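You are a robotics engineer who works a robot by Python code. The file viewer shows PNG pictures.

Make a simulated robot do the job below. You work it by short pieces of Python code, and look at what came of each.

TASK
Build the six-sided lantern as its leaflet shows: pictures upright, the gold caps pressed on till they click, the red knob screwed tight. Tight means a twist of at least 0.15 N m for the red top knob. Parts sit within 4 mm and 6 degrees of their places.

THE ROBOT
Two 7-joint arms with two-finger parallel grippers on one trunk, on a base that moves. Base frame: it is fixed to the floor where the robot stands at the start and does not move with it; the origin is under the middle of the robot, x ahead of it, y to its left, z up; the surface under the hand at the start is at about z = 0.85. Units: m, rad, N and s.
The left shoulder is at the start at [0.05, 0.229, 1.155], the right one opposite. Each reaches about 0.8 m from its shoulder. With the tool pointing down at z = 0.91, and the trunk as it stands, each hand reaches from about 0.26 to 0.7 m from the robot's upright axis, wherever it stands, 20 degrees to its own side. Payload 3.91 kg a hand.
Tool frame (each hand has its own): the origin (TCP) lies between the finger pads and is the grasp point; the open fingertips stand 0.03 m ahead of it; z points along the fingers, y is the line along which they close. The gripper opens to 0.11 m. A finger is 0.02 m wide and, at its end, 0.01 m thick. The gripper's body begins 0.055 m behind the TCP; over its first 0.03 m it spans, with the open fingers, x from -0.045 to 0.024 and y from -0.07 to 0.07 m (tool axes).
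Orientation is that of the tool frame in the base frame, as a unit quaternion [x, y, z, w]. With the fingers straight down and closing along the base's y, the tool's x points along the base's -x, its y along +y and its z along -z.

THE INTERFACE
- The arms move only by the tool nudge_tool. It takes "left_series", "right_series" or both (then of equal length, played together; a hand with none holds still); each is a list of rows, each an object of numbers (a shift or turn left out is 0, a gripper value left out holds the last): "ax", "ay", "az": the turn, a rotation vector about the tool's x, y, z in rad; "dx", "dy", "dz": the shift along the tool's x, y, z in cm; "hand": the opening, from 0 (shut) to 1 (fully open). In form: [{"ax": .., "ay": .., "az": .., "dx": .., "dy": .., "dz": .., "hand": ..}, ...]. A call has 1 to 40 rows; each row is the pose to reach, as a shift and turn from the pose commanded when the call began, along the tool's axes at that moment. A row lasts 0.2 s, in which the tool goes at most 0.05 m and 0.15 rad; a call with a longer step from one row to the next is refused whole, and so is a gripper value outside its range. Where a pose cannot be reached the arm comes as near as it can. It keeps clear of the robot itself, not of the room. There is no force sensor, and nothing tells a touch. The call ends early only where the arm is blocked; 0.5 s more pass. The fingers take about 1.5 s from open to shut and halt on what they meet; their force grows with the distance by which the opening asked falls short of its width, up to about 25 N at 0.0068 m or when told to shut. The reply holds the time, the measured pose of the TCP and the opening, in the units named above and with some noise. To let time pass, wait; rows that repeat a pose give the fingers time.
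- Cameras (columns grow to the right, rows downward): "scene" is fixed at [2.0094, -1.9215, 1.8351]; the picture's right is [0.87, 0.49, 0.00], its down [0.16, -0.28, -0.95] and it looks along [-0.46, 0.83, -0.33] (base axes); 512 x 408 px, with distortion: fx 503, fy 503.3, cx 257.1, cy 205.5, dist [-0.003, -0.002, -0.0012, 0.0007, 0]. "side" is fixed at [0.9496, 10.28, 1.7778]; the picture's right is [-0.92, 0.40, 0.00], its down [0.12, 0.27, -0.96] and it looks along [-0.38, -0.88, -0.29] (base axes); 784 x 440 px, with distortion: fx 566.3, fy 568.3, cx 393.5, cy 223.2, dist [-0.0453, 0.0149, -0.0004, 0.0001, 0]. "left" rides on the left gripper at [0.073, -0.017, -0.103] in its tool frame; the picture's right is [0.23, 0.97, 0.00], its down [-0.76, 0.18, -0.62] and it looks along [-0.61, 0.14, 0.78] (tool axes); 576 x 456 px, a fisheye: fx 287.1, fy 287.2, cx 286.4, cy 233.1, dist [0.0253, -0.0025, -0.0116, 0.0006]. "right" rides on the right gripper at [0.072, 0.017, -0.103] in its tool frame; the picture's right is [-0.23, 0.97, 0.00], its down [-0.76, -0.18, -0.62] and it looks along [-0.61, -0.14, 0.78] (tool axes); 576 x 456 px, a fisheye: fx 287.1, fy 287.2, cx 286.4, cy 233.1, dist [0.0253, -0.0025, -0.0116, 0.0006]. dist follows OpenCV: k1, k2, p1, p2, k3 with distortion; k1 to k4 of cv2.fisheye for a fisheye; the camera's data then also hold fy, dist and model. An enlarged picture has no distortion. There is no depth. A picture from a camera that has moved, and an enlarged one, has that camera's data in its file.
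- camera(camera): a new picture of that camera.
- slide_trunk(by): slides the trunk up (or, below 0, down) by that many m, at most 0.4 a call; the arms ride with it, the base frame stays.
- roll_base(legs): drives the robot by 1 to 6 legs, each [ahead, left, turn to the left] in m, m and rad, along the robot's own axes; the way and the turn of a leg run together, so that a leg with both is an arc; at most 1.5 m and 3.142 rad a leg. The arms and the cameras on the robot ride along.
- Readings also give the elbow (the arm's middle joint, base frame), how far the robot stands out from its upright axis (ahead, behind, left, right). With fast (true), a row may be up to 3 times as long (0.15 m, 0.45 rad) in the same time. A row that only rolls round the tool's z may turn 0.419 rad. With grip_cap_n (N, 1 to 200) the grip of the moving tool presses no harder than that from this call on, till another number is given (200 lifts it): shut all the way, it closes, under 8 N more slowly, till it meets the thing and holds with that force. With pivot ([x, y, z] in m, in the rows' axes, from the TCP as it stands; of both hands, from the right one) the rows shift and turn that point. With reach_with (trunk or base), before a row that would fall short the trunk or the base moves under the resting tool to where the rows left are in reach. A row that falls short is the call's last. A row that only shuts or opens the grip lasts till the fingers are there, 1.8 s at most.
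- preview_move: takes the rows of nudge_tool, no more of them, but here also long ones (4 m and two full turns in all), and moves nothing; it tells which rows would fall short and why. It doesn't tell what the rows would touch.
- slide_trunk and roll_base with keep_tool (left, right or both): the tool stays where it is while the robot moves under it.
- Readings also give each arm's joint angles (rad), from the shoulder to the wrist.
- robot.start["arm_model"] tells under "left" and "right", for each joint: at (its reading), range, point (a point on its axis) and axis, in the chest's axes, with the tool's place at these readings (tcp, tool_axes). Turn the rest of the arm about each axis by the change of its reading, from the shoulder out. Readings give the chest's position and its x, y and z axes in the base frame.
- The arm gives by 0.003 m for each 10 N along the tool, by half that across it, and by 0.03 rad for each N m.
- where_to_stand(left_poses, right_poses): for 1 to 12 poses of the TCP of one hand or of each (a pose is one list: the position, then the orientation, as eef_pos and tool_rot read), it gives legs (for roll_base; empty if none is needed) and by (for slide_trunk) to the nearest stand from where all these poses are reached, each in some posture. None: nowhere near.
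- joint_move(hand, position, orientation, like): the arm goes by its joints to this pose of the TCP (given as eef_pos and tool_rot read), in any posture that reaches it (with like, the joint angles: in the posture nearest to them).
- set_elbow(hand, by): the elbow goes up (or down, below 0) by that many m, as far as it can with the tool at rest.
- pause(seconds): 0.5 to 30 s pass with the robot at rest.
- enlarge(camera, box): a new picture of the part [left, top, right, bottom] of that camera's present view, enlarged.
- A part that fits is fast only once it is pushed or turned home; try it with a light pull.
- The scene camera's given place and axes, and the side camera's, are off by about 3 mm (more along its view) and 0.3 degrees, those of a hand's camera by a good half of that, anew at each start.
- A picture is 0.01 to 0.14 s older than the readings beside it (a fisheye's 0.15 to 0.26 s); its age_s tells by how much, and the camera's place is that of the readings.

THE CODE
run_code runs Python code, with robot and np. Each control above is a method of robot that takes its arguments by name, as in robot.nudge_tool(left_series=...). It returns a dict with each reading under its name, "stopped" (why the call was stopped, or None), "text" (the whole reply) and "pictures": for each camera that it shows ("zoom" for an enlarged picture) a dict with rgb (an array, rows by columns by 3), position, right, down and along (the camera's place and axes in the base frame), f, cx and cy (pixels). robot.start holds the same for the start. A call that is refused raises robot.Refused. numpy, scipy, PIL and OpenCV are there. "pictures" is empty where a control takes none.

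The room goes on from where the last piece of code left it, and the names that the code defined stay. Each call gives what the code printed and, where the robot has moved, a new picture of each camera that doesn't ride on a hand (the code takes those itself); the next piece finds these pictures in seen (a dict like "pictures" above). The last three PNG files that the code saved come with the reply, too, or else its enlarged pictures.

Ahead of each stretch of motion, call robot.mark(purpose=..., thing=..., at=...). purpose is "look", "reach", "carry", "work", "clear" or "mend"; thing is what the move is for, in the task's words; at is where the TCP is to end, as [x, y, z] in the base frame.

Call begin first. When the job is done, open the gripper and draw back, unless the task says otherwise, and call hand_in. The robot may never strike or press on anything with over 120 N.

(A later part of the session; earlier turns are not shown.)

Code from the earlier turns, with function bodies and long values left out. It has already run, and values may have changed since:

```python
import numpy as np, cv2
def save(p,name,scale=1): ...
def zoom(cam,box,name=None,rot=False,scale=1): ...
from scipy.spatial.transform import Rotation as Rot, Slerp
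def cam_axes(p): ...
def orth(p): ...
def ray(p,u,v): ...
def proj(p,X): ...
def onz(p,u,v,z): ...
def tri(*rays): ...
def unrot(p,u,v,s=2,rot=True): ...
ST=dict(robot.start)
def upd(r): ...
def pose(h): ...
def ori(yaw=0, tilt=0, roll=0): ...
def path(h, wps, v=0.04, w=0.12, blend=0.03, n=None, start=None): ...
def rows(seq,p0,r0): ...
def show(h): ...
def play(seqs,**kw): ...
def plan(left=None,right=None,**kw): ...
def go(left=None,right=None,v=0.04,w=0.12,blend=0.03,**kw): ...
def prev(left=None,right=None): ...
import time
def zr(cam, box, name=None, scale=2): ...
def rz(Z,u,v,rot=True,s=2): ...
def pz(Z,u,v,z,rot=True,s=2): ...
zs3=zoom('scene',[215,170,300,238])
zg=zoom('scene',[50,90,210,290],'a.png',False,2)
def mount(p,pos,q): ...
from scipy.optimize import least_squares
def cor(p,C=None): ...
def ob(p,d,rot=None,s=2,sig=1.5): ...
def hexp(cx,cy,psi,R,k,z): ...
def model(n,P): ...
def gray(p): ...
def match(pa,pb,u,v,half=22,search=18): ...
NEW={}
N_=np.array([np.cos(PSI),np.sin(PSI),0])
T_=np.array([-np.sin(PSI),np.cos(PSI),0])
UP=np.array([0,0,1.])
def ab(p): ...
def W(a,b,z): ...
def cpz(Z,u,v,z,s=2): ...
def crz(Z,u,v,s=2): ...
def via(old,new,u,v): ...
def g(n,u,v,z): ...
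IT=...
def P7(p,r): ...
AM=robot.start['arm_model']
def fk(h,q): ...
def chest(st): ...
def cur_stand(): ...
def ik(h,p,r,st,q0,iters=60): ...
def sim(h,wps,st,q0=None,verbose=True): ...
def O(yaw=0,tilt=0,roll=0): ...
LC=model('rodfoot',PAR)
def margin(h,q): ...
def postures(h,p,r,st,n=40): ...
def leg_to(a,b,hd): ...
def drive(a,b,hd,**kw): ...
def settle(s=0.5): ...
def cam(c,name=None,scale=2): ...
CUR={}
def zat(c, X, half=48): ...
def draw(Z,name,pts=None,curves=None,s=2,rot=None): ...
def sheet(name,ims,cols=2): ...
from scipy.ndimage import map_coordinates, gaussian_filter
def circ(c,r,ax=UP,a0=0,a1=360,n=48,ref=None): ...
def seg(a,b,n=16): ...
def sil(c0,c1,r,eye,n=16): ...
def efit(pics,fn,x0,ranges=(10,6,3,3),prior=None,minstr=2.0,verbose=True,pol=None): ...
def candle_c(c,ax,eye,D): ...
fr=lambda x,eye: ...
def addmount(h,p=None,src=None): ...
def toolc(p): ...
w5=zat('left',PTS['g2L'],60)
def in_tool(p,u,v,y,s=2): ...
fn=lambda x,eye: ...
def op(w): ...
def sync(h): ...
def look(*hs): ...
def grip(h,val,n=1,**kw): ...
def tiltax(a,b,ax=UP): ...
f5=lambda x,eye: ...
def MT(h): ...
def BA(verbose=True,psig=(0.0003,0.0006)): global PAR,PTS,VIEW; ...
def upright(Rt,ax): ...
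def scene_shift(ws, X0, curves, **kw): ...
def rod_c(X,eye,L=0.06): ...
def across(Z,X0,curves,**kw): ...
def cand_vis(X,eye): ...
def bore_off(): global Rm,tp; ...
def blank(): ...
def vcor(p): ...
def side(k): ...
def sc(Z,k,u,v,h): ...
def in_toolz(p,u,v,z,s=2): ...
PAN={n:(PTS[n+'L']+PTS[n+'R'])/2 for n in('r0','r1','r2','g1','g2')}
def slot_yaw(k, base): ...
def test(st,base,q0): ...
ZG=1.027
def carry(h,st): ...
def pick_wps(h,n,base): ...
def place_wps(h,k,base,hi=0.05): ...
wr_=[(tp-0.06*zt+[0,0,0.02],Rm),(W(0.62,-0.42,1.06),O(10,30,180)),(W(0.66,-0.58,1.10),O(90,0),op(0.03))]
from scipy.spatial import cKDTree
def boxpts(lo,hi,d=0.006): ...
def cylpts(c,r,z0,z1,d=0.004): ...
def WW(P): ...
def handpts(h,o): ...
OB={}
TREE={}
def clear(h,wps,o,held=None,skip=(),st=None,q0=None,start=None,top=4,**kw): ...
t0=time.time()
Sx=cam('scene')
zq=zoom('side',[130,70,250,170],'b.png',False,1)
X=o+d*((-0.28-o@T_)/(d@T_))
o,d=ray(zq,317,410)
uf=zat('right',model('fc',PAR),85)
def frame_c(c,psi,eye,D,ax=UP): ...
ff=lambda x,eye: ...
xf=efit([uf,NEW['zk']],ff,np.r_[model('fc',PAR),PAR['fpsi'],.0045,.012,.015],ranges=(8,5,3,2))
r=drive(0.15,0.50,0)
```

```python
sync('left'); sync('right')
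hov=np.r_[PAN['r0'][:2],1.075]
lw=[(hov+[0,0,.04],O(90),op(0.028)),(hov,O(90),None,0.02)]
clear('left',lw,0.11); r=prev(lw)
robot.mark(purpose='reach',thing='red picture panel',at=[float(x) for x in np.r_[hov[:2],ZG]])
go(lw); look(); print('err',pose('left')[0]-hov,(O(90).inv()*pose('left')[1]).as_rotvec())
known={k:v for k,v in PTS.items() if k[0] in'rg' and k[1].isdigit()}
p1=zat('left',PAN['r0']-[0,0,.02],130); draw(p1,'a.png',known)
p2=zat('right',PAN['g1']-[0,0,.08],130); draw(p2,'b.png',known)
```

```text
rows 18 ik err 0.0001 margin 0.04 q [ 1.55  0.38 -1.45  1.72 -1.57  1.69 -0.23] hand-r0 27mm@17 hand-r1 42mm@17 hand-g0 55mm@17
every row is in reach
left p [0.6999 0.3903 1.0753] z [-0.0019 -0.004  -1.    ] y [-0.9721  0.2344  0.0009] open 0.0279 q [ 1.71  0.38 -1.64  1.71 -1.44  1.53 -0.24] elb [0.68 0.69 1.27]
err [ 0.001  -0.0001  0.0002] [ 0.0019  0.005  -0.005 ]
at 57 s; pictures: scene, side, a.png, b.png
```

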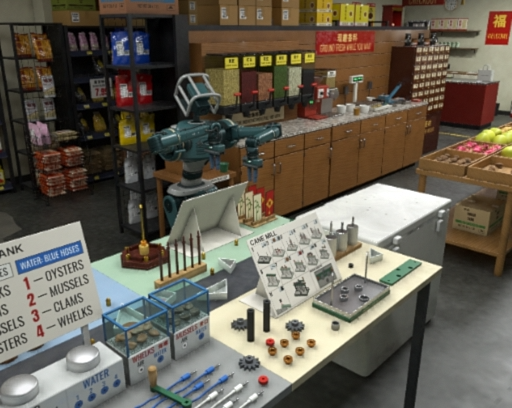

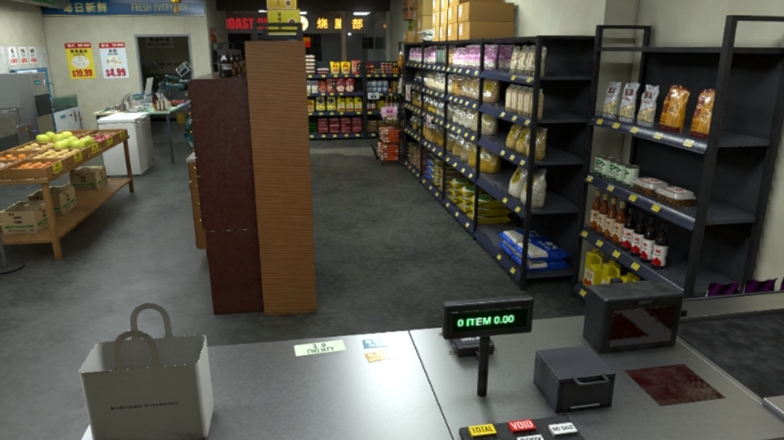

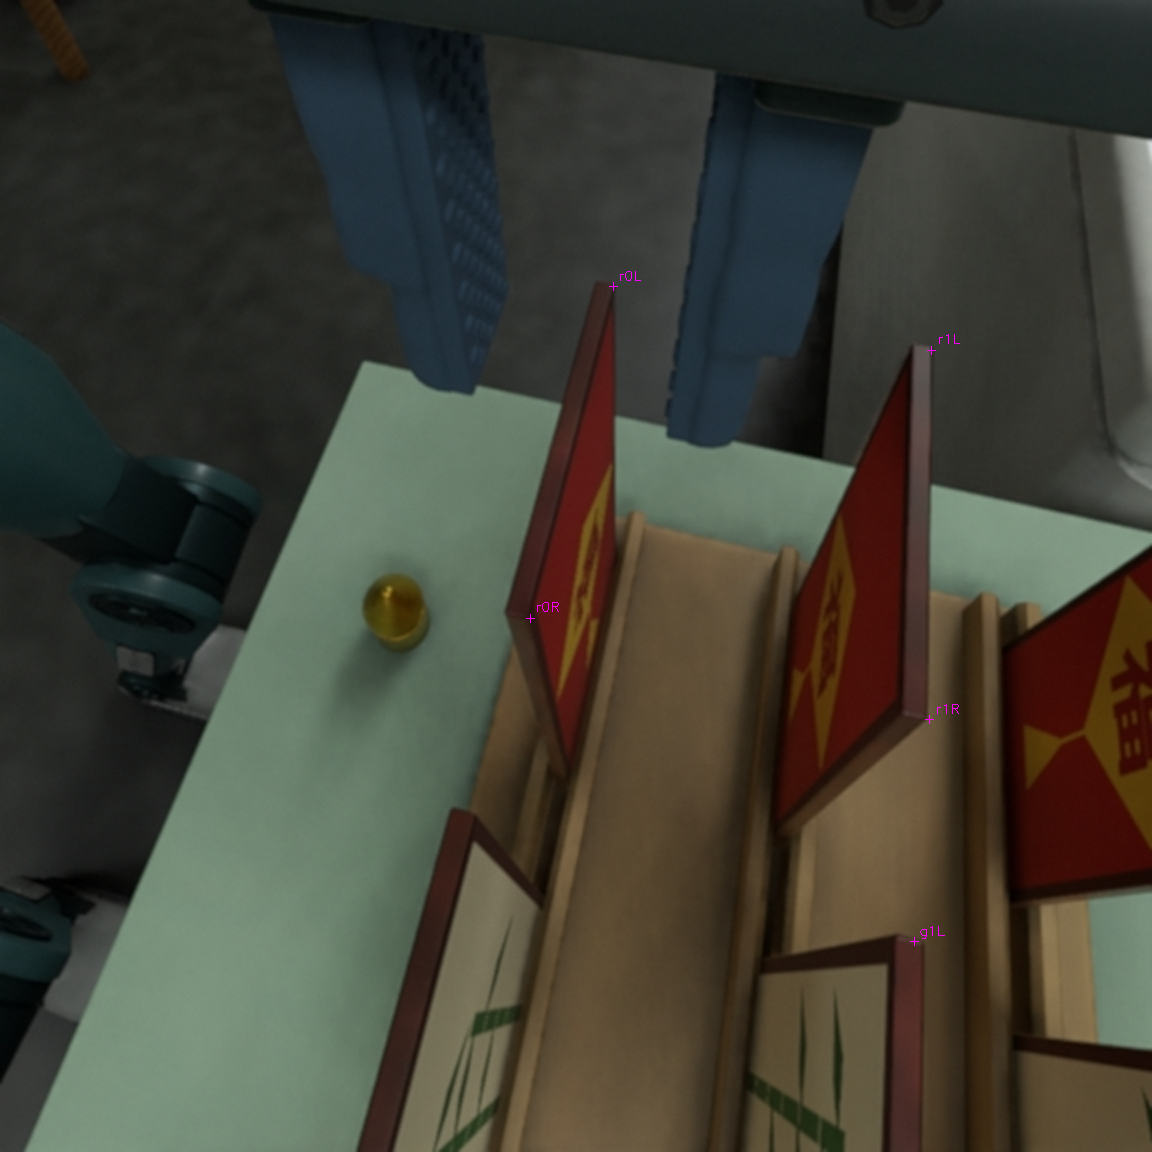

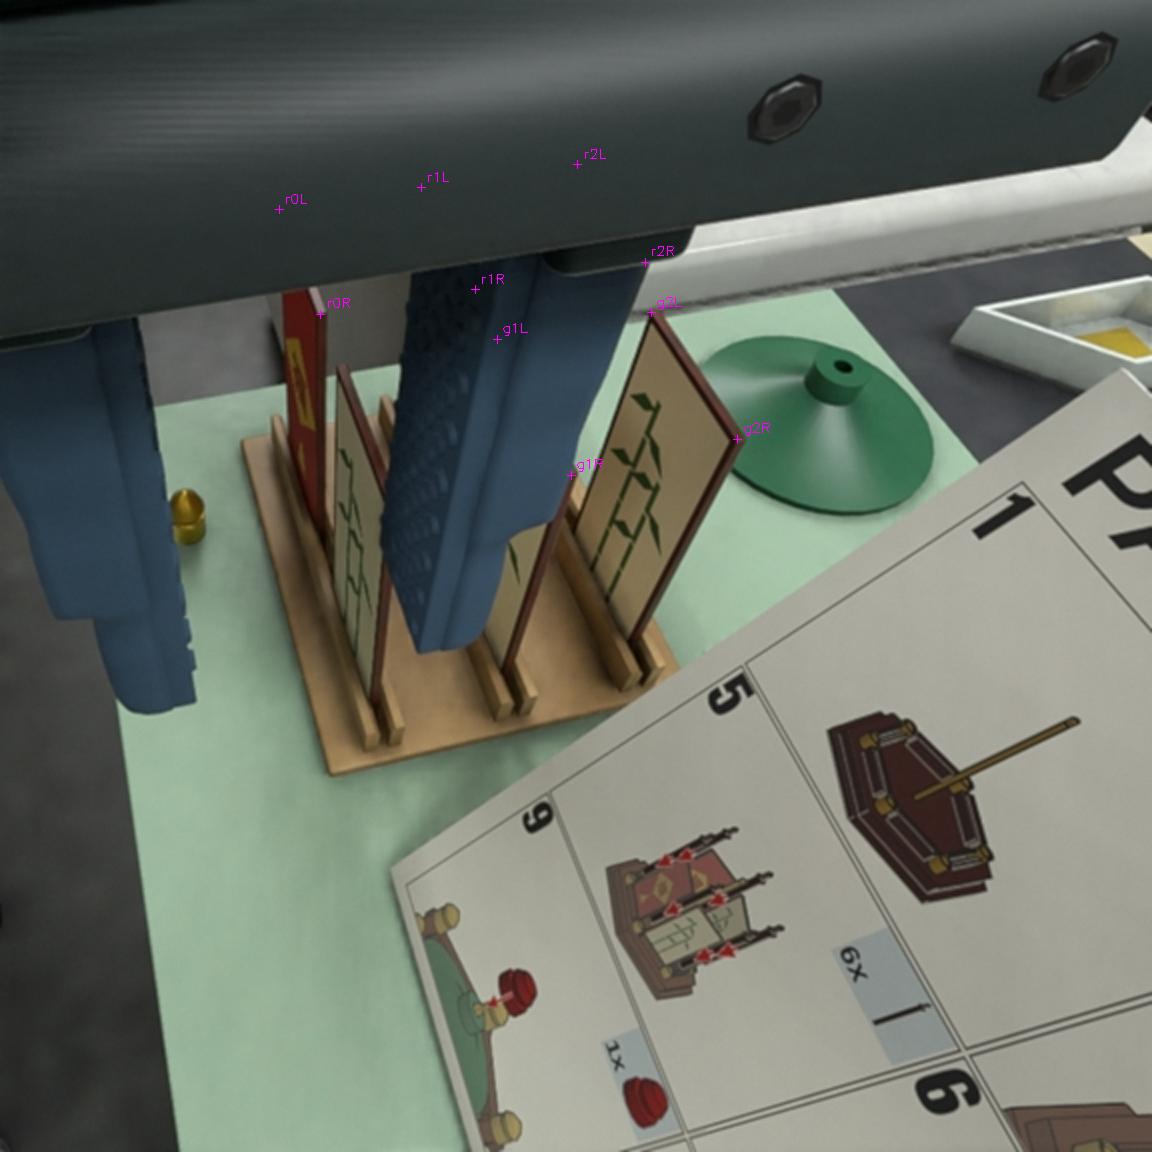

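```python
for nm,pts in dict(r0=[(596,282),(614,284),(508,613),(530,617)],r1=[(914,345),(932,347),(903,713),(929,718)],g0=[(453,809),(475,813)],g1=[(896,935),(921,939)]).items():
    print(nm,[np.round(ab(cpz(p1,u,v,1.021))[:2],4) for u,v in pts])
print('rails',[np.round(ab(cpz(p2,u,v,0.876))[:2],4) for u,v in((366,736),(377,734),(391,731),(402,729),(499,704),(511,702),(525,700),(537,697),(626,675),(638,671),(652,668),(663,664))])
print('rail foot',[np.round(ab(cpz(p2,u,v,z))[:2],4) for u,v,z in((364,752,0.857),(402,743,0.857),(331,775,0.851))])
print('g2',ab(cpz(p2,658,313,1.021)),ab(cpz(p2,742,439,1.021)),'g0L',ab(cpz(p2,341,367,1.021)))
print('leaflet corner',ab(tri(crz(p2,1124,367),crz(w5,422,723-576,1))[0]),'roof top',ab(tri(crz(p2,843,367),crz(zs3,929,604))[0]),'c4',ab(tri(crz(p1,388,592),crz(p2,183,497))[0]))
p3=zat('right',IT['roof'],60)
```

```text
r0 [array([0.5822, 0.5748]), array([0.5857, 0.5752]), array([0.5827, 0.5114]), array([0.5862, 0.5117])]
r1 [array([0.6427, 0.575 ]), array([0.646 , 0.5754]), array([0.6428, 0.5115]), array([0.6465, 0.5118])]
g0 [array([0.5826, 0.4846]), array([0.5857, 0.4849])]
g1 [array([0.6427, 0.4848]), array([0.6459, 0.4852])]
rails [array([0.583 , 0.4071]), array([0.5878, 0.4068]), array([0.5939, 0.4067]), array([0.5986, 0.4065]), array([0.6424, 0.4075]), array([0.6477, 0.4072]), array([0.6539, 0.4066]), array([0.6595, 0.4067]), array([0.7013, 0.4073]), array([0.7072, 0.4078]), array([0.7138, 0.4077]), array([0.7194, 0.4083])]
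rail foot [array([0.5836, 0.4075]), array([0.6008, 0.4076]), array([0.5678, 0.4032])]
g2 [0.7079 0.4832 1.021 ] [0.7077 0.4217 1.021 ] g0L [0.5864 0.4838 1.021 ]
leaflet corner [0.7297 0.3597 1.1143] roof top [0.8793 0.5344 0.896 ] c4 [0.5283 0.5442 0.8795]
at 57 s; pictures: 210_zoom.png
```

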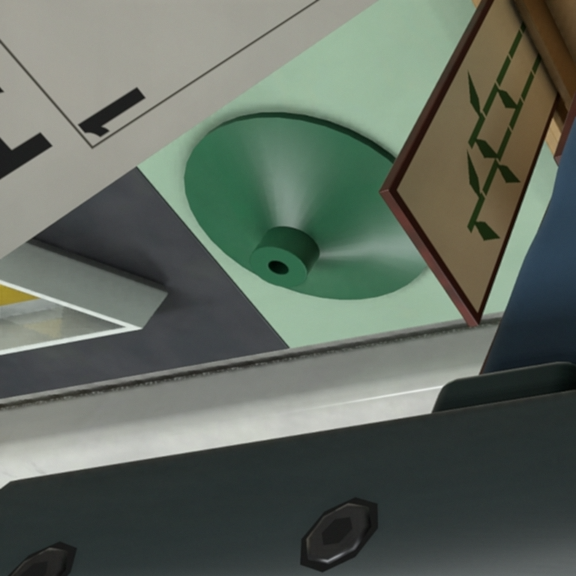

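```python
ZG=1.024
PK=dict(r0=(0.5895,0.5433),r1=(0.6495,0.5434),r2=(0.7100,0.5434),g0=(0.5895,0.4532),g1=(0.6495,0.4532),g2=(0.7095,0.4532))
PW,PT_,PH=0.0636,0.0036,0.165
def panelpts(): return boxpts([-PW/2,-.002,.003],[PW/2,.002,.003+PH],.005)
pk=W(*PK['r0'],ZG)
go(left=[(pk,O(90),None,0.015)]); grip('left',0); show('left')
del OB['r0']
lw=[(pk+[0,0,.04],O(90),None,0.012),(W(0.535,0.60,1.11),O(90)),(W(0.505,0.72,1.12),O(90))]
clear('left',lw,0.004,panelpts(),blend=0.012)
OB['c4']=cylpts(W(0.5283,0.5442,0),.009,.85,.882)
robot.mark(purpose='carry',thing='red picture panel',at=[float(x) for x in lw[-1][0]])
hovR=W(*PK['r1'],1.075)
go(lw,blend=0.012); look(); tp,Rm=pose('left')
p4=zat('left',tp+Rm.apply([0,0,.08]),110); draw(p4,'a.png')
cam('scene'); p5=zat('scene',tp+Rm.apply([0,0,.08]),32); draw(p5,'b.png')
```

```text
left p [0.7021 0.3893 1.0236] z [ 0.0035  0.0053 -1.    ] y [-0.9711  0.2387 -0.0021] open 0.0279 q [ 1.63  0.37 -1.7   1.7  -1.53  1.46 -0.25] elb [0.68 0.69 1.25]
opening 0.0031 None
left p [0.7021 0.3892 1.0236] z [ 0.0035  0.0053 -1.    ] y [-0.9711  0.2387 -0.0021] open 0.0031 q [ 1.63  0.37 -1.7   1.7  -1.53  1.46 -0.25] elb [0.68 0.69 1.25]
rows 11 ik err 0.0002 margin 0.31 q [ 1.82  1.03 -1.57  2.2  -1.34  1.67 -0.38] held-rack 1mm@0 held-table 7mm@0 held-g0 27mm@3 hand-r1 35mm@0
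left p [0.6623 0.5814 1.1209] z [-0.0056  0.0007 -1.    ] y [-0.9711  0.2387  0.0056] open 0.0031 q [ 1.81  1.03 -1.55  2.2  -1.34  1.68 -0.39] elb [0.6  0.87 1.27]
at 62 s; pictures: scene, side, a.png, b.png
```

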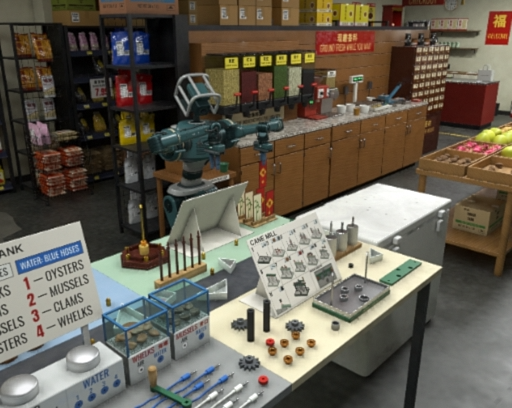

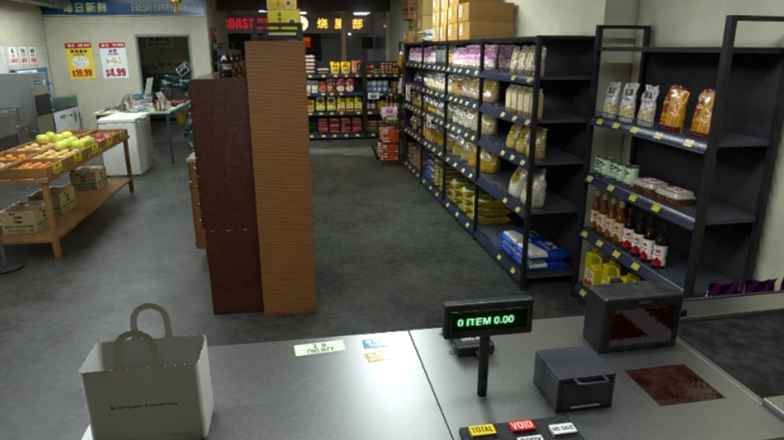

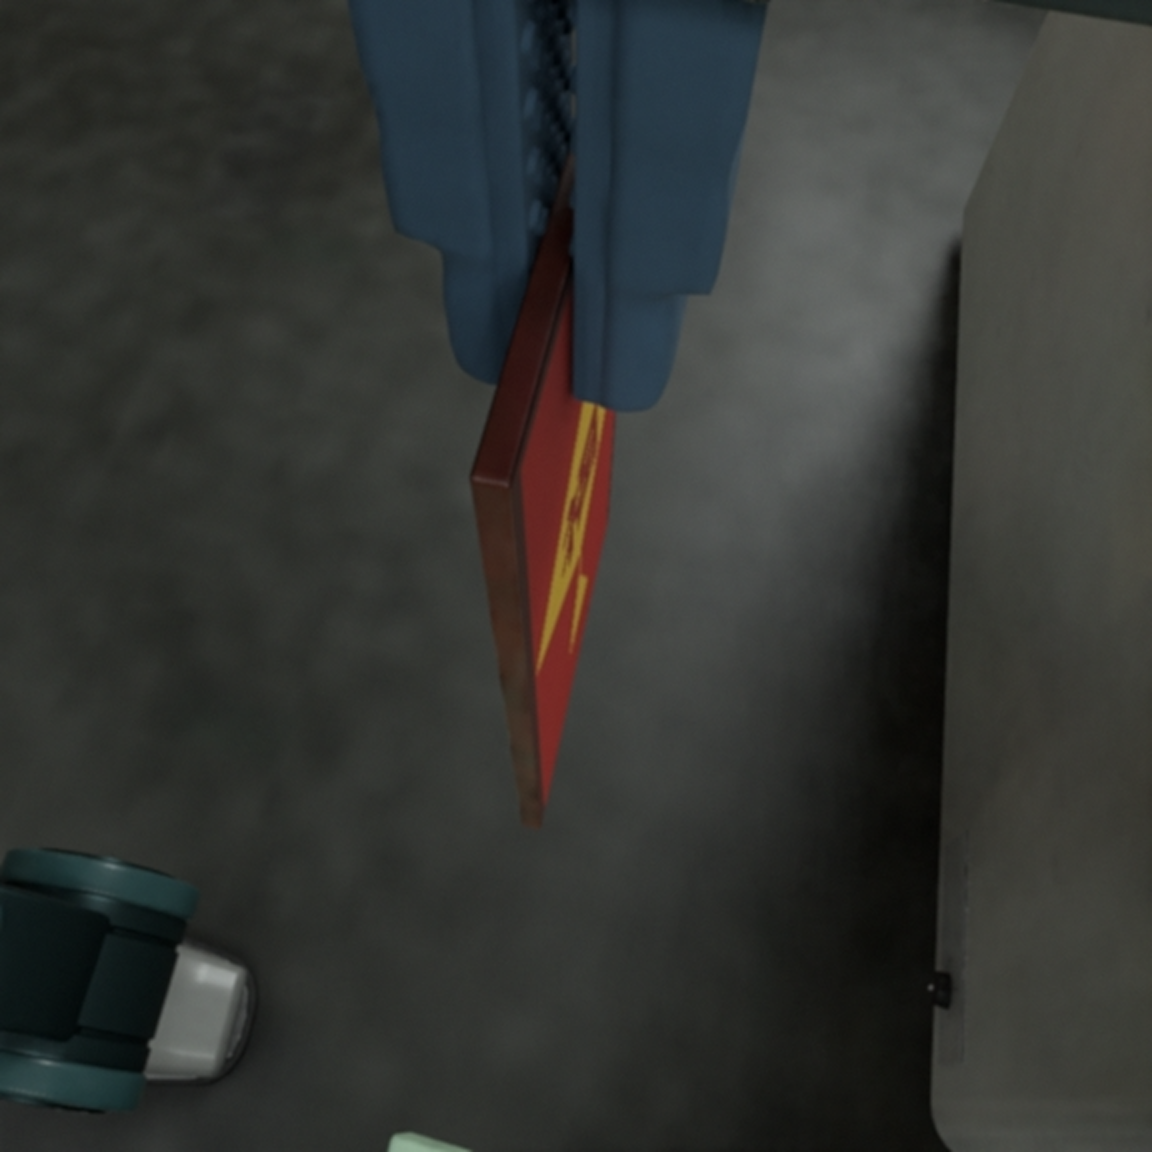

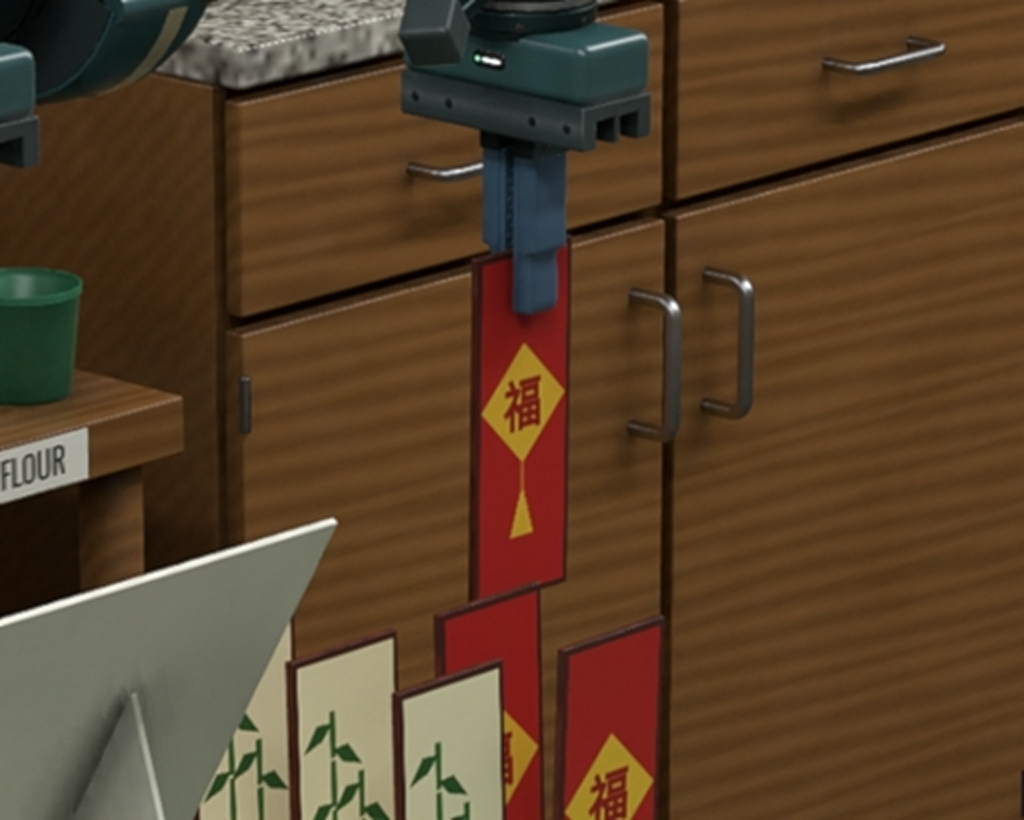

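```python
def on_tooly(Z,u,v,tp,Rm,y):
    o,d=crz(Z,u,v); o=Rm.inv().apply(o-tp); d=Rm.inv().apply(d); return o+d*(y-o[1])/d[1]
print([on_tooly(p5,u,v,tp,Rm,-.002) for u,v in((478,261),(571,238),(566,579))])
def panel_T(x): return np.array(x[:3]),Rot.from_rotvec(x[3:6])
def panel_c(x,h,tp,Rm,t=None,H=None):
    c,Rr=panel_T(x); t=(t or PT_)/2; s=1 if h=='right' else -1; w=PW/2; H=H or PH
    L=[seg([w,t,.004],[w,t,H-.004],30),seg([w,-t,.004],[w,-t,H-.004],30),seg([w-.004,s*t,H],[-w+.004,s*t,H],20),seg([w,-t*.6,H],[w,t*.6,H],5),seg([w,-t*.6,0],[w,t*.6,0],5),seg([w-.001,-s*t,0],[.014,-s*t,0],8)]
    return [tp+Rm.apply(c+Rr.apply(C)) for C in L]
HP={}
def fit_panel(h,Z,x0=None,ranges=(12,8,4,3),pri=(.002,.0006,.0007,.01,.008,.005)):
    tp,Rm=toolc(Z); x=efit([Z],lambda x,eye: panel_c(x,h,tp,Rm),[0,0,.003,0,0,0] if x0 is None else x0,ranges=ranges,prior=pri); HP[h]=x
    c,Rr=panel_T(x); print('bottom centre in tool',c+Rr.apply([0,0,PH])); return x
xx=efit([p4],lambda x,eye: panel_c(x,'left',tp,Rm,x[6]),[0,0,.003,0,0,0,.004],ranges=(12,8,4,3),prior=(.002,.0006,.0007,.01,.008,.005,.001)); PT_=xx[6]
x=fit_panel('left',p4); draw(p4,'a.png',curves=panel_c(x,'left',tp,Rm))
rw=[(hovR+[0,0,.03],O(90),op(0.028)),(hovR,O(90),None,0.02)]; clear('right',rw,0.03)
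robot.mark(purpose='reach',thing='red picture panel',at=[float(x) for x in np.r_[hovR[:2],ZG]])
go(right=rw); look()
def panel_top(n): 
    a,b=PK[n]; return {n+'L':W(a,b+PW/2,1.021),n+'R':W(a,b-PW/2,1.021)}
p6=zat('right',W(*PK['r1'],1.0),110); draw(p6,'b.png',{**panel_top('r1'),**panel_top('r2'),**panel_top('g1'),'foot':W(0.65,0.5115,.876)})
```

```text
[array([ 0.0303, -0.002 ,  0.0021]), array([-0.0325, -0.002 ,  0.003 ]), array([-0.0317, -0.002 ,  0.1656])]
efit [-0.0002  0.0004  0.0029 -0.0004  0.0096 -0.0205  0.0047] n 105 med 0.32 in 0.88
efit [-0.0002  0.0004  0.0029 -0.0003  0.0095 -0.0204] n 104 med 0.30 in 0.87
bottom centre in tool [0.0014 0.0004 0.1679]
rows 11 ik err 0.0002 margin 0.26 q [ 1.69  0.06 -1.65  1.23  1.71 -1.55 -0.41] hand-r1 26mm@10 hand-r2 47mm@10 hand-g1 55mm@10
right p [0.758  0.3774 1.0753] z [ 0.004  -0.0019 -1.    ] y [-0.9718  0.2359 -0.0044] open 0.0284 q [ 1.68  0.07 -1.63  1.24  1.69 -1.56 -0.4 ] elb [0.56 0.15 1.27]
at 65 s; pictures: scene, side, a.png, b.png
```

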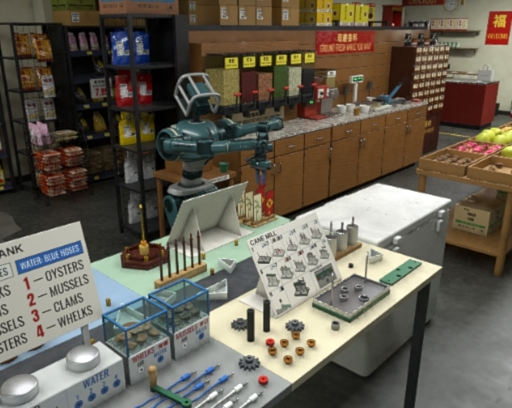

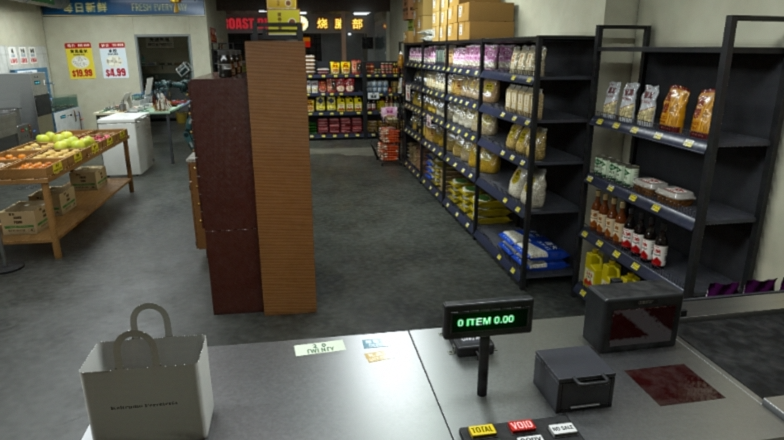

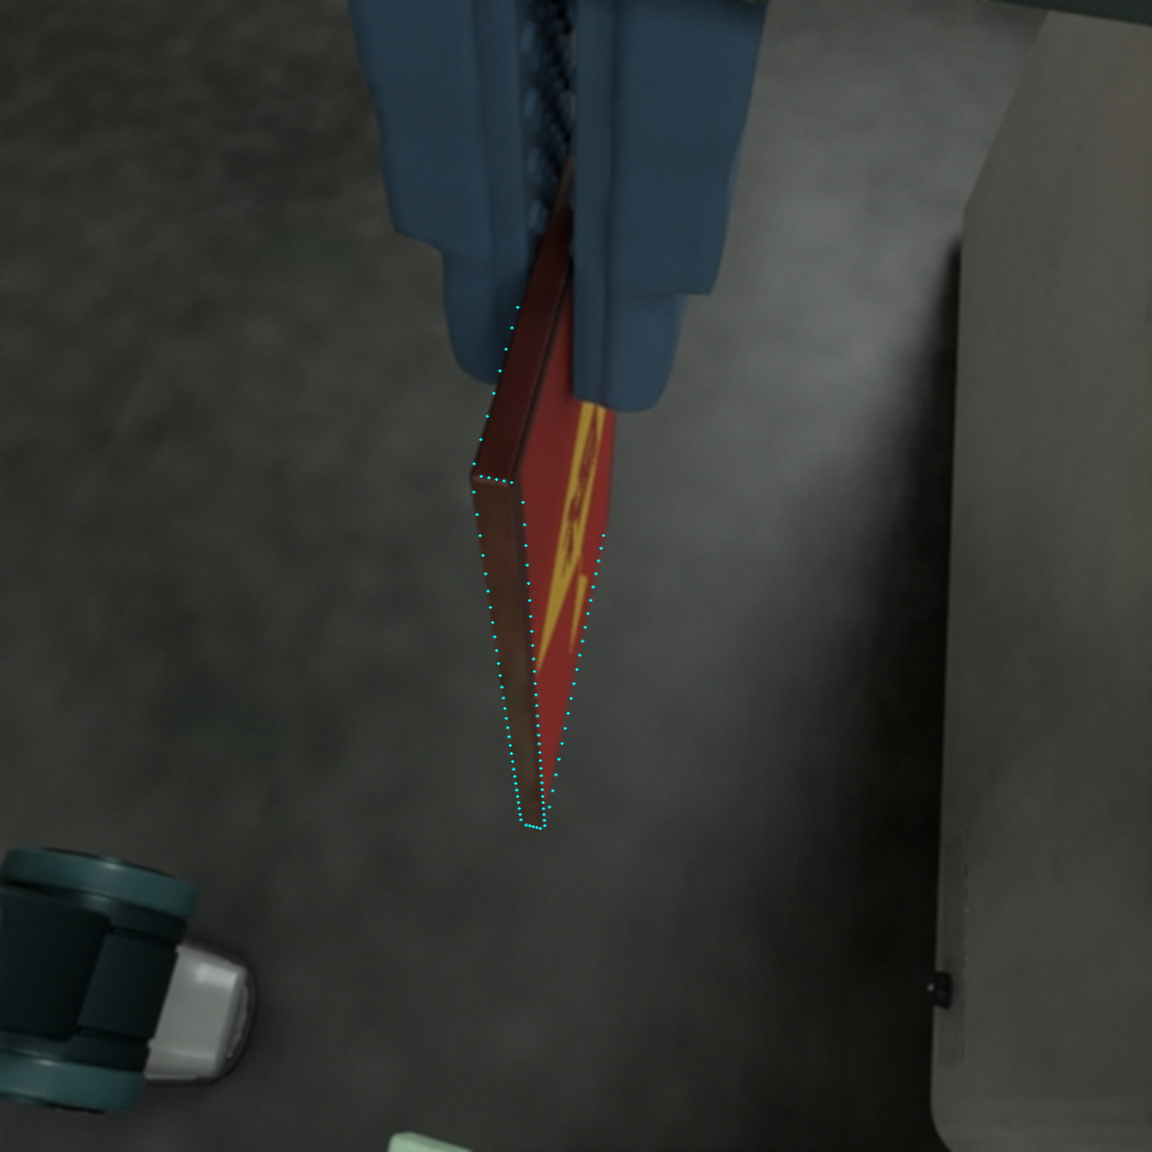

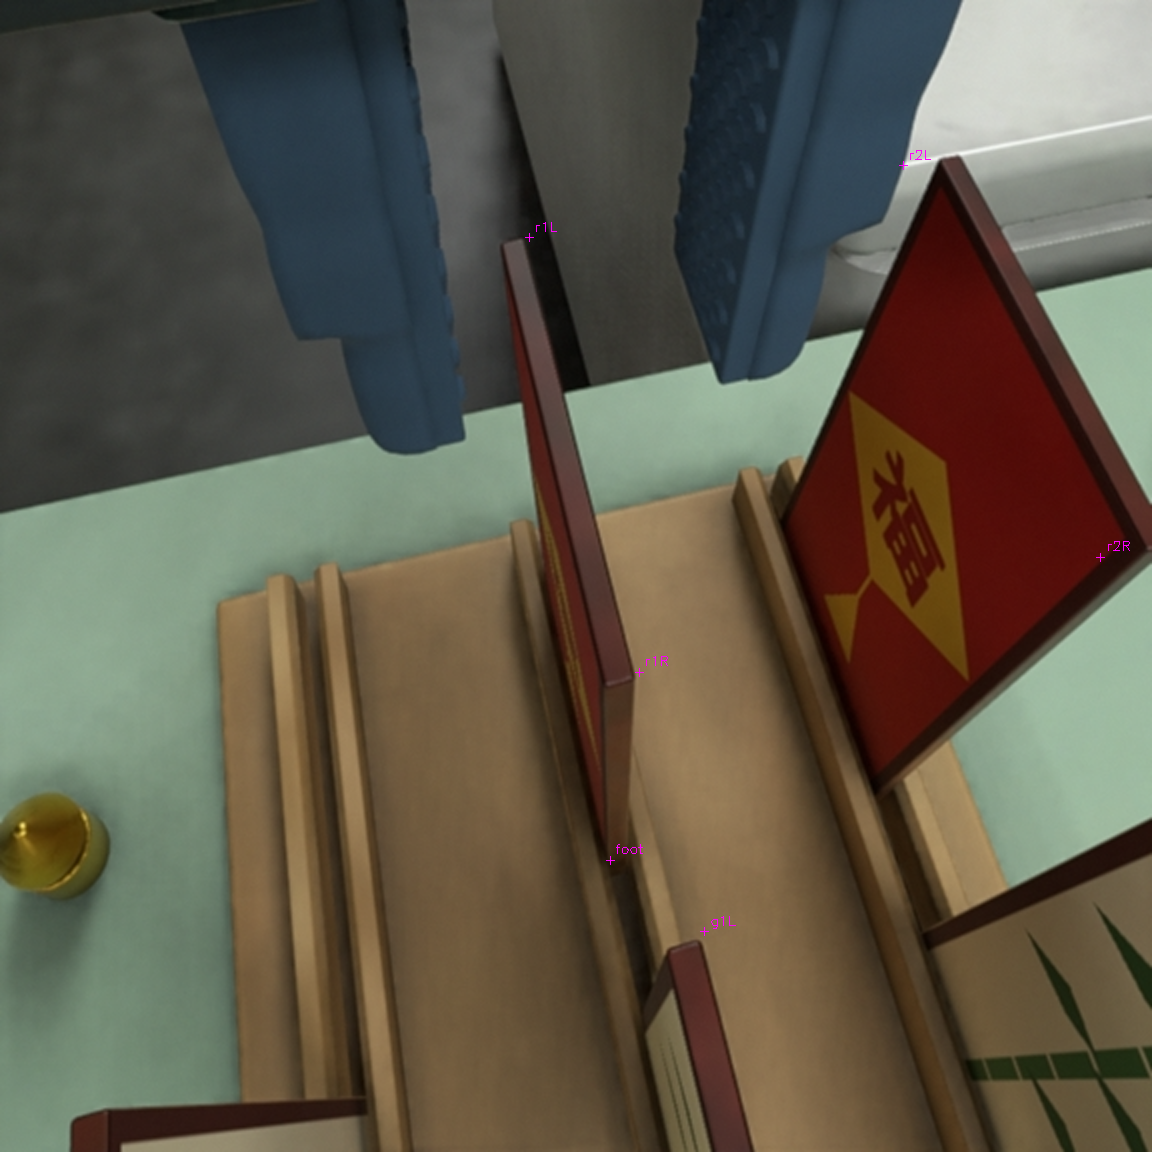

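```python
PT_=0.004; PH=0.1637
def panel_c(x,h,tp,Rm,t=None,H=None):
    c,Rr=panel_T(x); t=(t or PT_)/2; s=1 if h=='right' else -1; w=PW/2; H=H or PH
    L=[seg([w,-s*t,.004],[w,-s*t,H-.004],40),seg([w-.004,s*t,H],[-w+.004,s*t,H],24),seg([w,-t*.6,H],[w,t*.6,H],6),seg([w,-t*.6,0],[w,t*.6,0],5),seg([w-.001,-s*t,0],[.014,-s*t,0],8),seg([-w,s*t,H-.003],[-w,s*t,H-.04],6)]
    return [tp+Rm.apply(c+Rr.apply(C)) for C in L]
x=fit_panel('left',p4)
pk=W(0.6515,0.5430,ZG)
go(right=[(pk,O(90),None,0.015)]); grip('right',0); del OB['r1']
rw=[(pk+[0,0,.04],O(90),None,0.012),(W(0.535,0.535,1.10),O(90)),(W(0.505,0.30,1.12),O(90))]
clear('right',rw,0.004,panelpts(),blend=0.015,skip=('rack','table'))
robot.mark(purpose='carry',thing='red picture panel',at=[float(x) for x in rw[-1][0]])
r=go(right=rw,blend=0.015)
if not r['stopped']:
    robot.mark(purpose='carry',thing='red picture panels',at=[float(x) for x in np.r_[side(0)[0][:2],1.045]])
    drive(0.15,-0.21,0); look()
    tp,Rm=pose('right'); p7=zat('right',tp+Rm.apply([0,0,.08]),110); x=fit_panel('right',p7)
    tl,Rl=pose('left'); p8=zat('left',tl+Rl.apply([0,0,.08]),110); xl=fit_panel('left',p8)
    sheet('a.png',[draw(p7,None,curves=panel_c(x,'right',tp,Rm),s=1),draw(p8,None,curves=panel_c(xl,'left',tl,Rl),s=1)])
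    draw(CUR['right'],'b.png',{'s%d'%k:model('s%d'%k,PAR) for k in range(6)},s=1.5)
```

```text
efit [-0.0001  0.0017  0.003   0.0023  0.0116 -0.0455] n 95 med 0.35 in 0.76
bottom centre in tool [0.0018 0.0012 0.1667]
right p [0.7601 0.375  1.0235] z [-0.0006  0.0072 -1.    ] y [-0.9711  0.2387  0.0023] open 0.0284 q [ 1.61  0.06 -1.69  1.23  1.65 -1.47 -0.41] elb [0.56 0.15 1.24]
opening 0.0036 None
rows 15 ik err 0.0002 margin 0.31 q [ 1.81  0.99 -1.56  2.2   1.8  -1.66 -0.35] held-g0 21mm@6 held-g1 26mm@4 hand-r2 44mm@1 hand-g1 48mm@1
right p [0.5636 0.1727 1.1211] z [-0.0031 -0.0025 -1.    ] y [-0.9728  0.2317  0.0025] open 0.0036 q [ 1.83  0.99 -1.57  2.19  1.81 -1.67 -0.36] elb [ 0.38 -0.06  1.28]
leg [-0.005 -0.717  0.002] stopped None stand [ 0.149 -0.219  0.045  0.079] [0.0907, -0.2473, -0.237] [0.41, 0.295, 0.541, 0.536]
efit [ 0.0001 -0.0002  0.003  -0.0002  0.0093  0.0037] n 95 med 0.19 in 0.97
bottom centre in tool [ 0.0016 -0.0002  0.1666]
efit [ 0.0003  0.0002  0.003  -0.001   0.0086 -0.0033] n 95 med 0.27 in 0.94
bottom centre in tool [0.0017 0.0003 0.1667]
at 78 s; pictures: scene, side, a.png, b.png
```

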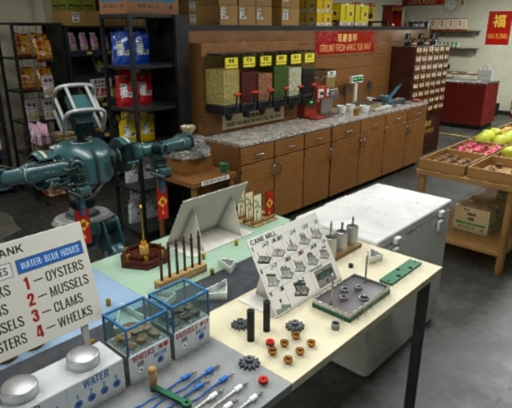

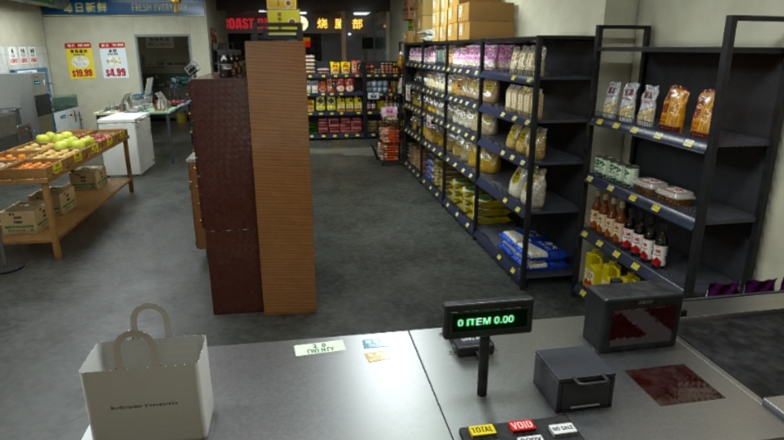

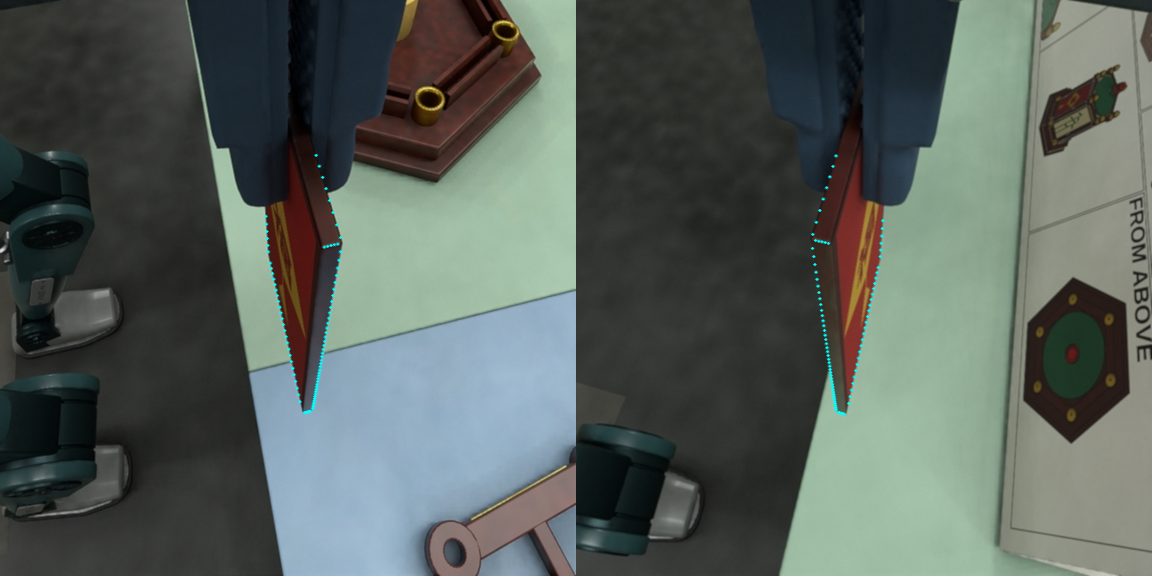

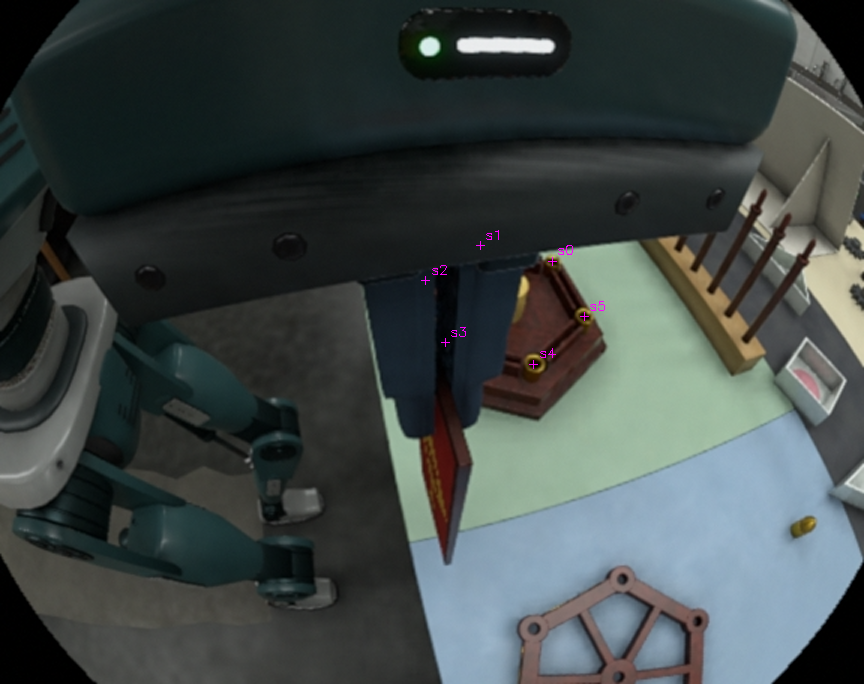

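```python
def efit(pics,fn,x0,ranges=(10,6,3,3),prior=None,minstr=2.0,verbose=True,occ=None,prior_mean=None):
    x=np.array(x0,float); Q=[cor(p) for p in pics]; xm=np.array(x0 if prior_mean is None else prior_mean,float)
    IM=[gaussian_filter(np.asarray(p['rgb']).astype(float),(0.8,0.8,0)) for p in pics]
    def uvn(q,x,full=False):
        Cs=fn(x,q['position']); P=np.vstack(Cs); uv=proj(q,P)
        if not full: return uv
        Nn=[];i=0
        for C in Cs:
            t=np.gradient(uv[i:i+len(C)],axis=0); i+=len(C); t/=np.linalg.norm(t,axis=1)[:,None]+1e-12; Nn.append(np.stack([-t[:,1],t[:,0]],1))
        return uv,np.vstack(Nn),P
    VIS=[]
    for q in Q:
        P=uvn(q,x,True)[2]; vis=(P-q['position'])@q['along']>0
        if occ is not None:
            d=occ-q['position']; r=np.linalg.norm(d,axis=1); d=d/r[:,None]; e=P-q['position']; rp=np.linalg.norm(e,axis=1); e=e/rp[:,None]
            cs=e@d.T; lat=np.sqrt(np.maximum(1-cs**2,0))*r[None,:]
            vis&=~((cs>0)&(lat<0.0045)&(r[None,:]<rp[:,None]-0.008)).any(1)
        VIS.append(vis)
    global LASTVIS; LASTVIS=VIS
    for rg in ranges:
        M=[]
        for q,im,vis in zip(Q,IM,VIS):
            uv,nn,_=uvn(q,x,True); s=np.arange(-rg-1,rg+1.01,0.5); Pp=uv[:,None,:]+s[None,:,None]*nn[:,None,:]
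            pr=np.stack([map_coordinates(im[...,c],[Pp[...,1],Pp[...,0]],order=1,mode='nearest') for c in range(3)],-1)
            G=np.linalg.norm(pr[:,2:]-pr[:,:-2],axis=2); ss=s[1:-1]; Gw=G*np.exp(-0.5*(ss/(rg*0.9))**2)
            j=np.clip(Gw.argmax(1),1,len(ss)-2); i=np.arange(len(uv)); a,b,c=G[i,j-1],G[i,j],G[i,j+1]
            off=ss[j]+0.5*np.clip(0.5*(a-c)/np.minimum(a-2*b+c,-1e-9),-1,1)
            ok=vis&(b>minstr)&(uv[:,0]>2)&(uv[:,1]>2)&(uv[:,0]<im.shape[1]-3)&(uv[:,1]<im.shape[0]-3)
            M.append((uv+off[:,None]*nn,nn,ok))
        def res(x):
            o=[(((uvn(q,x)-m[0])*m[1]).sum(1))[m[2]] for q,m in zip(Q,M)]
            return np.concatenate(o)
        fs=max(0.5,rg/5)
        def res2(x):
            r=res(x); r=np.sign(r)*fs*np.sqrt(np.log1p((r/fs)**2))
            return r if prior is None else np.r_[r,(x-xm)/np.array(prior)]
        x=least_squares(res2,x,x_scale=1e-3).x
    r=res(x)
    if verbose: print('efit',x,'n',len(r),'med %.2f in %.2f'%(np.median(np.abs(r)),np.mean(np.abs(r)<1)))
    return x
BASE=np.array([PAR['bx'],PAR['by'],PAR['zfl'],PAR['bpsi']]); RS=0.0851
def sock(B,k,h=0.020): return hexp(B[0],B[1],B[3],RS,k,B[2]+h)
def sideB(B,k):
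    a=B[3]+np.radians(60+60*k); nv=np.array([np.cos(a),np.sin(a),0]); return np.array(B[:3])+nv*RS*np.cos(np.pi/6),np.cross(UP,nv),nv
def base_c(B,eye,socks=range(6),rails=range(6)):
    L=[circ(sock(B,k),0.0094,n=28) for k in socks]
    for k in rails:
        c,al,nv=sideB(B,k); c=c+[0,0,.018]
        for w in(-.0073,.0073): L.append(seg(c+nv*w-al*.028,c+nv*w+al*.028,14))
    for k in range(6):
        a=hexp(B[0],B[1],B[3],0.1112,k,B[2]); b=hexp(B[0],B[1],B[3],0.1112,k+1,B[2]); L.append(seg(a*.95+b*.05,a*.05+b*.95,14))
        a=hexp(B[0],B[1],B[3],0.1212,k,B[2]-.0183); b=hexp(B[0],B[1],B[3],0.1212,k+1,B[2]-.0183); nv=sideB(B,k)[2]
        if (eye-a)@nv>-0.05: L.append(seg(a*.95+b*.05,a*.05+b*.95,14))
    return L
def occl(h,held=None,extra=()):
    tp,Rm=pose(h); P=[tp+Rm.apply(handpts(h,ST[h+'_opening'])[:-1])]; s=1 if h=='right' else -1
    P[0]=P[0][np.linalg.norm(P[0]-CUR[h]['position'],axis=1)>0.05]
    if held is not None: P.append(tp+Rm.apply(held))
    return np.vstack(P+[OB[k] for k in OB if k in('rod','candle') or k.startswith('L_')]+list(extra))
def fit_base(Z,occ,B0=None,ranges=(9,6,3,2),**kw):
    return efit([Z] if isinstance(Z,dict) else Z,lambda B,eye: base_c(B,eye,**kw),BASE if B0 is None else B0,ranges=ranges,prior=[.003,.003,.0002,.002],occ=occ)
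def panel_goal(h,k,B,dz):
    # tool pose that puts the held panel upright over slot k, its foot dz above the floor
    c,Rr=panel_T(HP[h]); cs,al,nv=sideB(B,k); Rn=ori(np.degrees(B[3])+slot_yaw(k,90)); Rt=Rn*Rr.inv()
    return cs+[0,0,dz]-Rt.apply(c+Rr.apply([0,0,PH])),Rt
def panel_off(h,k,B):
    tp,Rm=pose(h); c,Rr=panel_T(HP[h]); cs,al,nv=sideB(B,k); F=[tp+Rm.apply(c+Rr.apply([s*PW/2,0,PH]))-cs for s in(1,-1)]
    print('foot off mm: along %.1f across near %.1f far %.1f height %.1f'%((F[0]+F[1])@al*500,F[0]@nv*1000,F[1]@nv*1000,(F[0]+F[1])[2]*500)); return (F[0]+F[1])/2*[1,1,0]
def check_panel(h,k,name='a.png'):
    tp,Rm=pose(h); Z=zat(h,sideB(BASE,k)[0]+[0,0,.03],85)
    x=efit([Z],lambda x,eye: panel_c(x,h,tp,Rm),HP[h],ranges=(4,3,2),prior=(.0003,.0002,.0002,.002,.003,.002),verbose=False)
    if np.abs(x-HP[h]).max()>0.002: print('in-hand change',x-HP[h])
    HP[h]=x; B=fit_base(Z,occl(h,panelpts())); print('base shift',(B-BASE)*1000); panel_off(h,k,B)
    cv=np.vstack(base_c(B,cor(Z)['position']))[LASTVIS[0]]
    if name: draw(Z,name,curves=[cv]+panel_c(x,h,tp,Rm))
    return B
tg,Rt=panel_goal('left',0,BASE,0.028)
lw=[(W(0.57,-0.115,1.11),O(125)),(tg+[0,0,.025],Rt),(tg,Rt,None,0.012)]
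clear('left',lw,0.004,panelpts(),top=6)
```

```text
rows 13 ik err 0.0002 margin 0.32 q [ 1.74  0.35 -1.72  1.41 -1.4   1.52  0.51] held-base 8mm@12 hand-rod 20mm@12 held-candle 40mm@7 hand-leaflet 48mm@12 held-table 55mm@12 held-leaflet 56mm@7
at 78 s; pictures: none, as the robot has not moved
```

```python
robot.mark(purpose='carry',thing='red picture panel',at=[float(x) for x in tg-[0,0,.028]])
go(lw); look(); print('err',pose('left')[0]-tg,(Rt.inv()*pose('left')[1]).as_rotvec())
B=check_panel('left',0)
```

```text
left p [ 0.6091 -0.2979  1.0737] z [-0.0044  0.0104 -0.9999] y [-0.694  -0.72   -0.0044] open 0.0031 q [ 1.74  0.35 -1.71  1.4  -1.4   1.53  0.51] elb [ 0.5  -0.02  1.28]
err [-0.0007  0.0009  0.001 ] [ 0.0029 -0.0016  0.0016]
efit [ 0.554  -0.3529  0.8783 -0.2378] n 158 med 0.52 in 0.63
base shift [-2.5338  0.037   0.0492 -0.7201]
foot off mm: along -0.5 across near 2.4 far 2.4 height 29.0
at 81 s; pictures: scene, side, a.png
```

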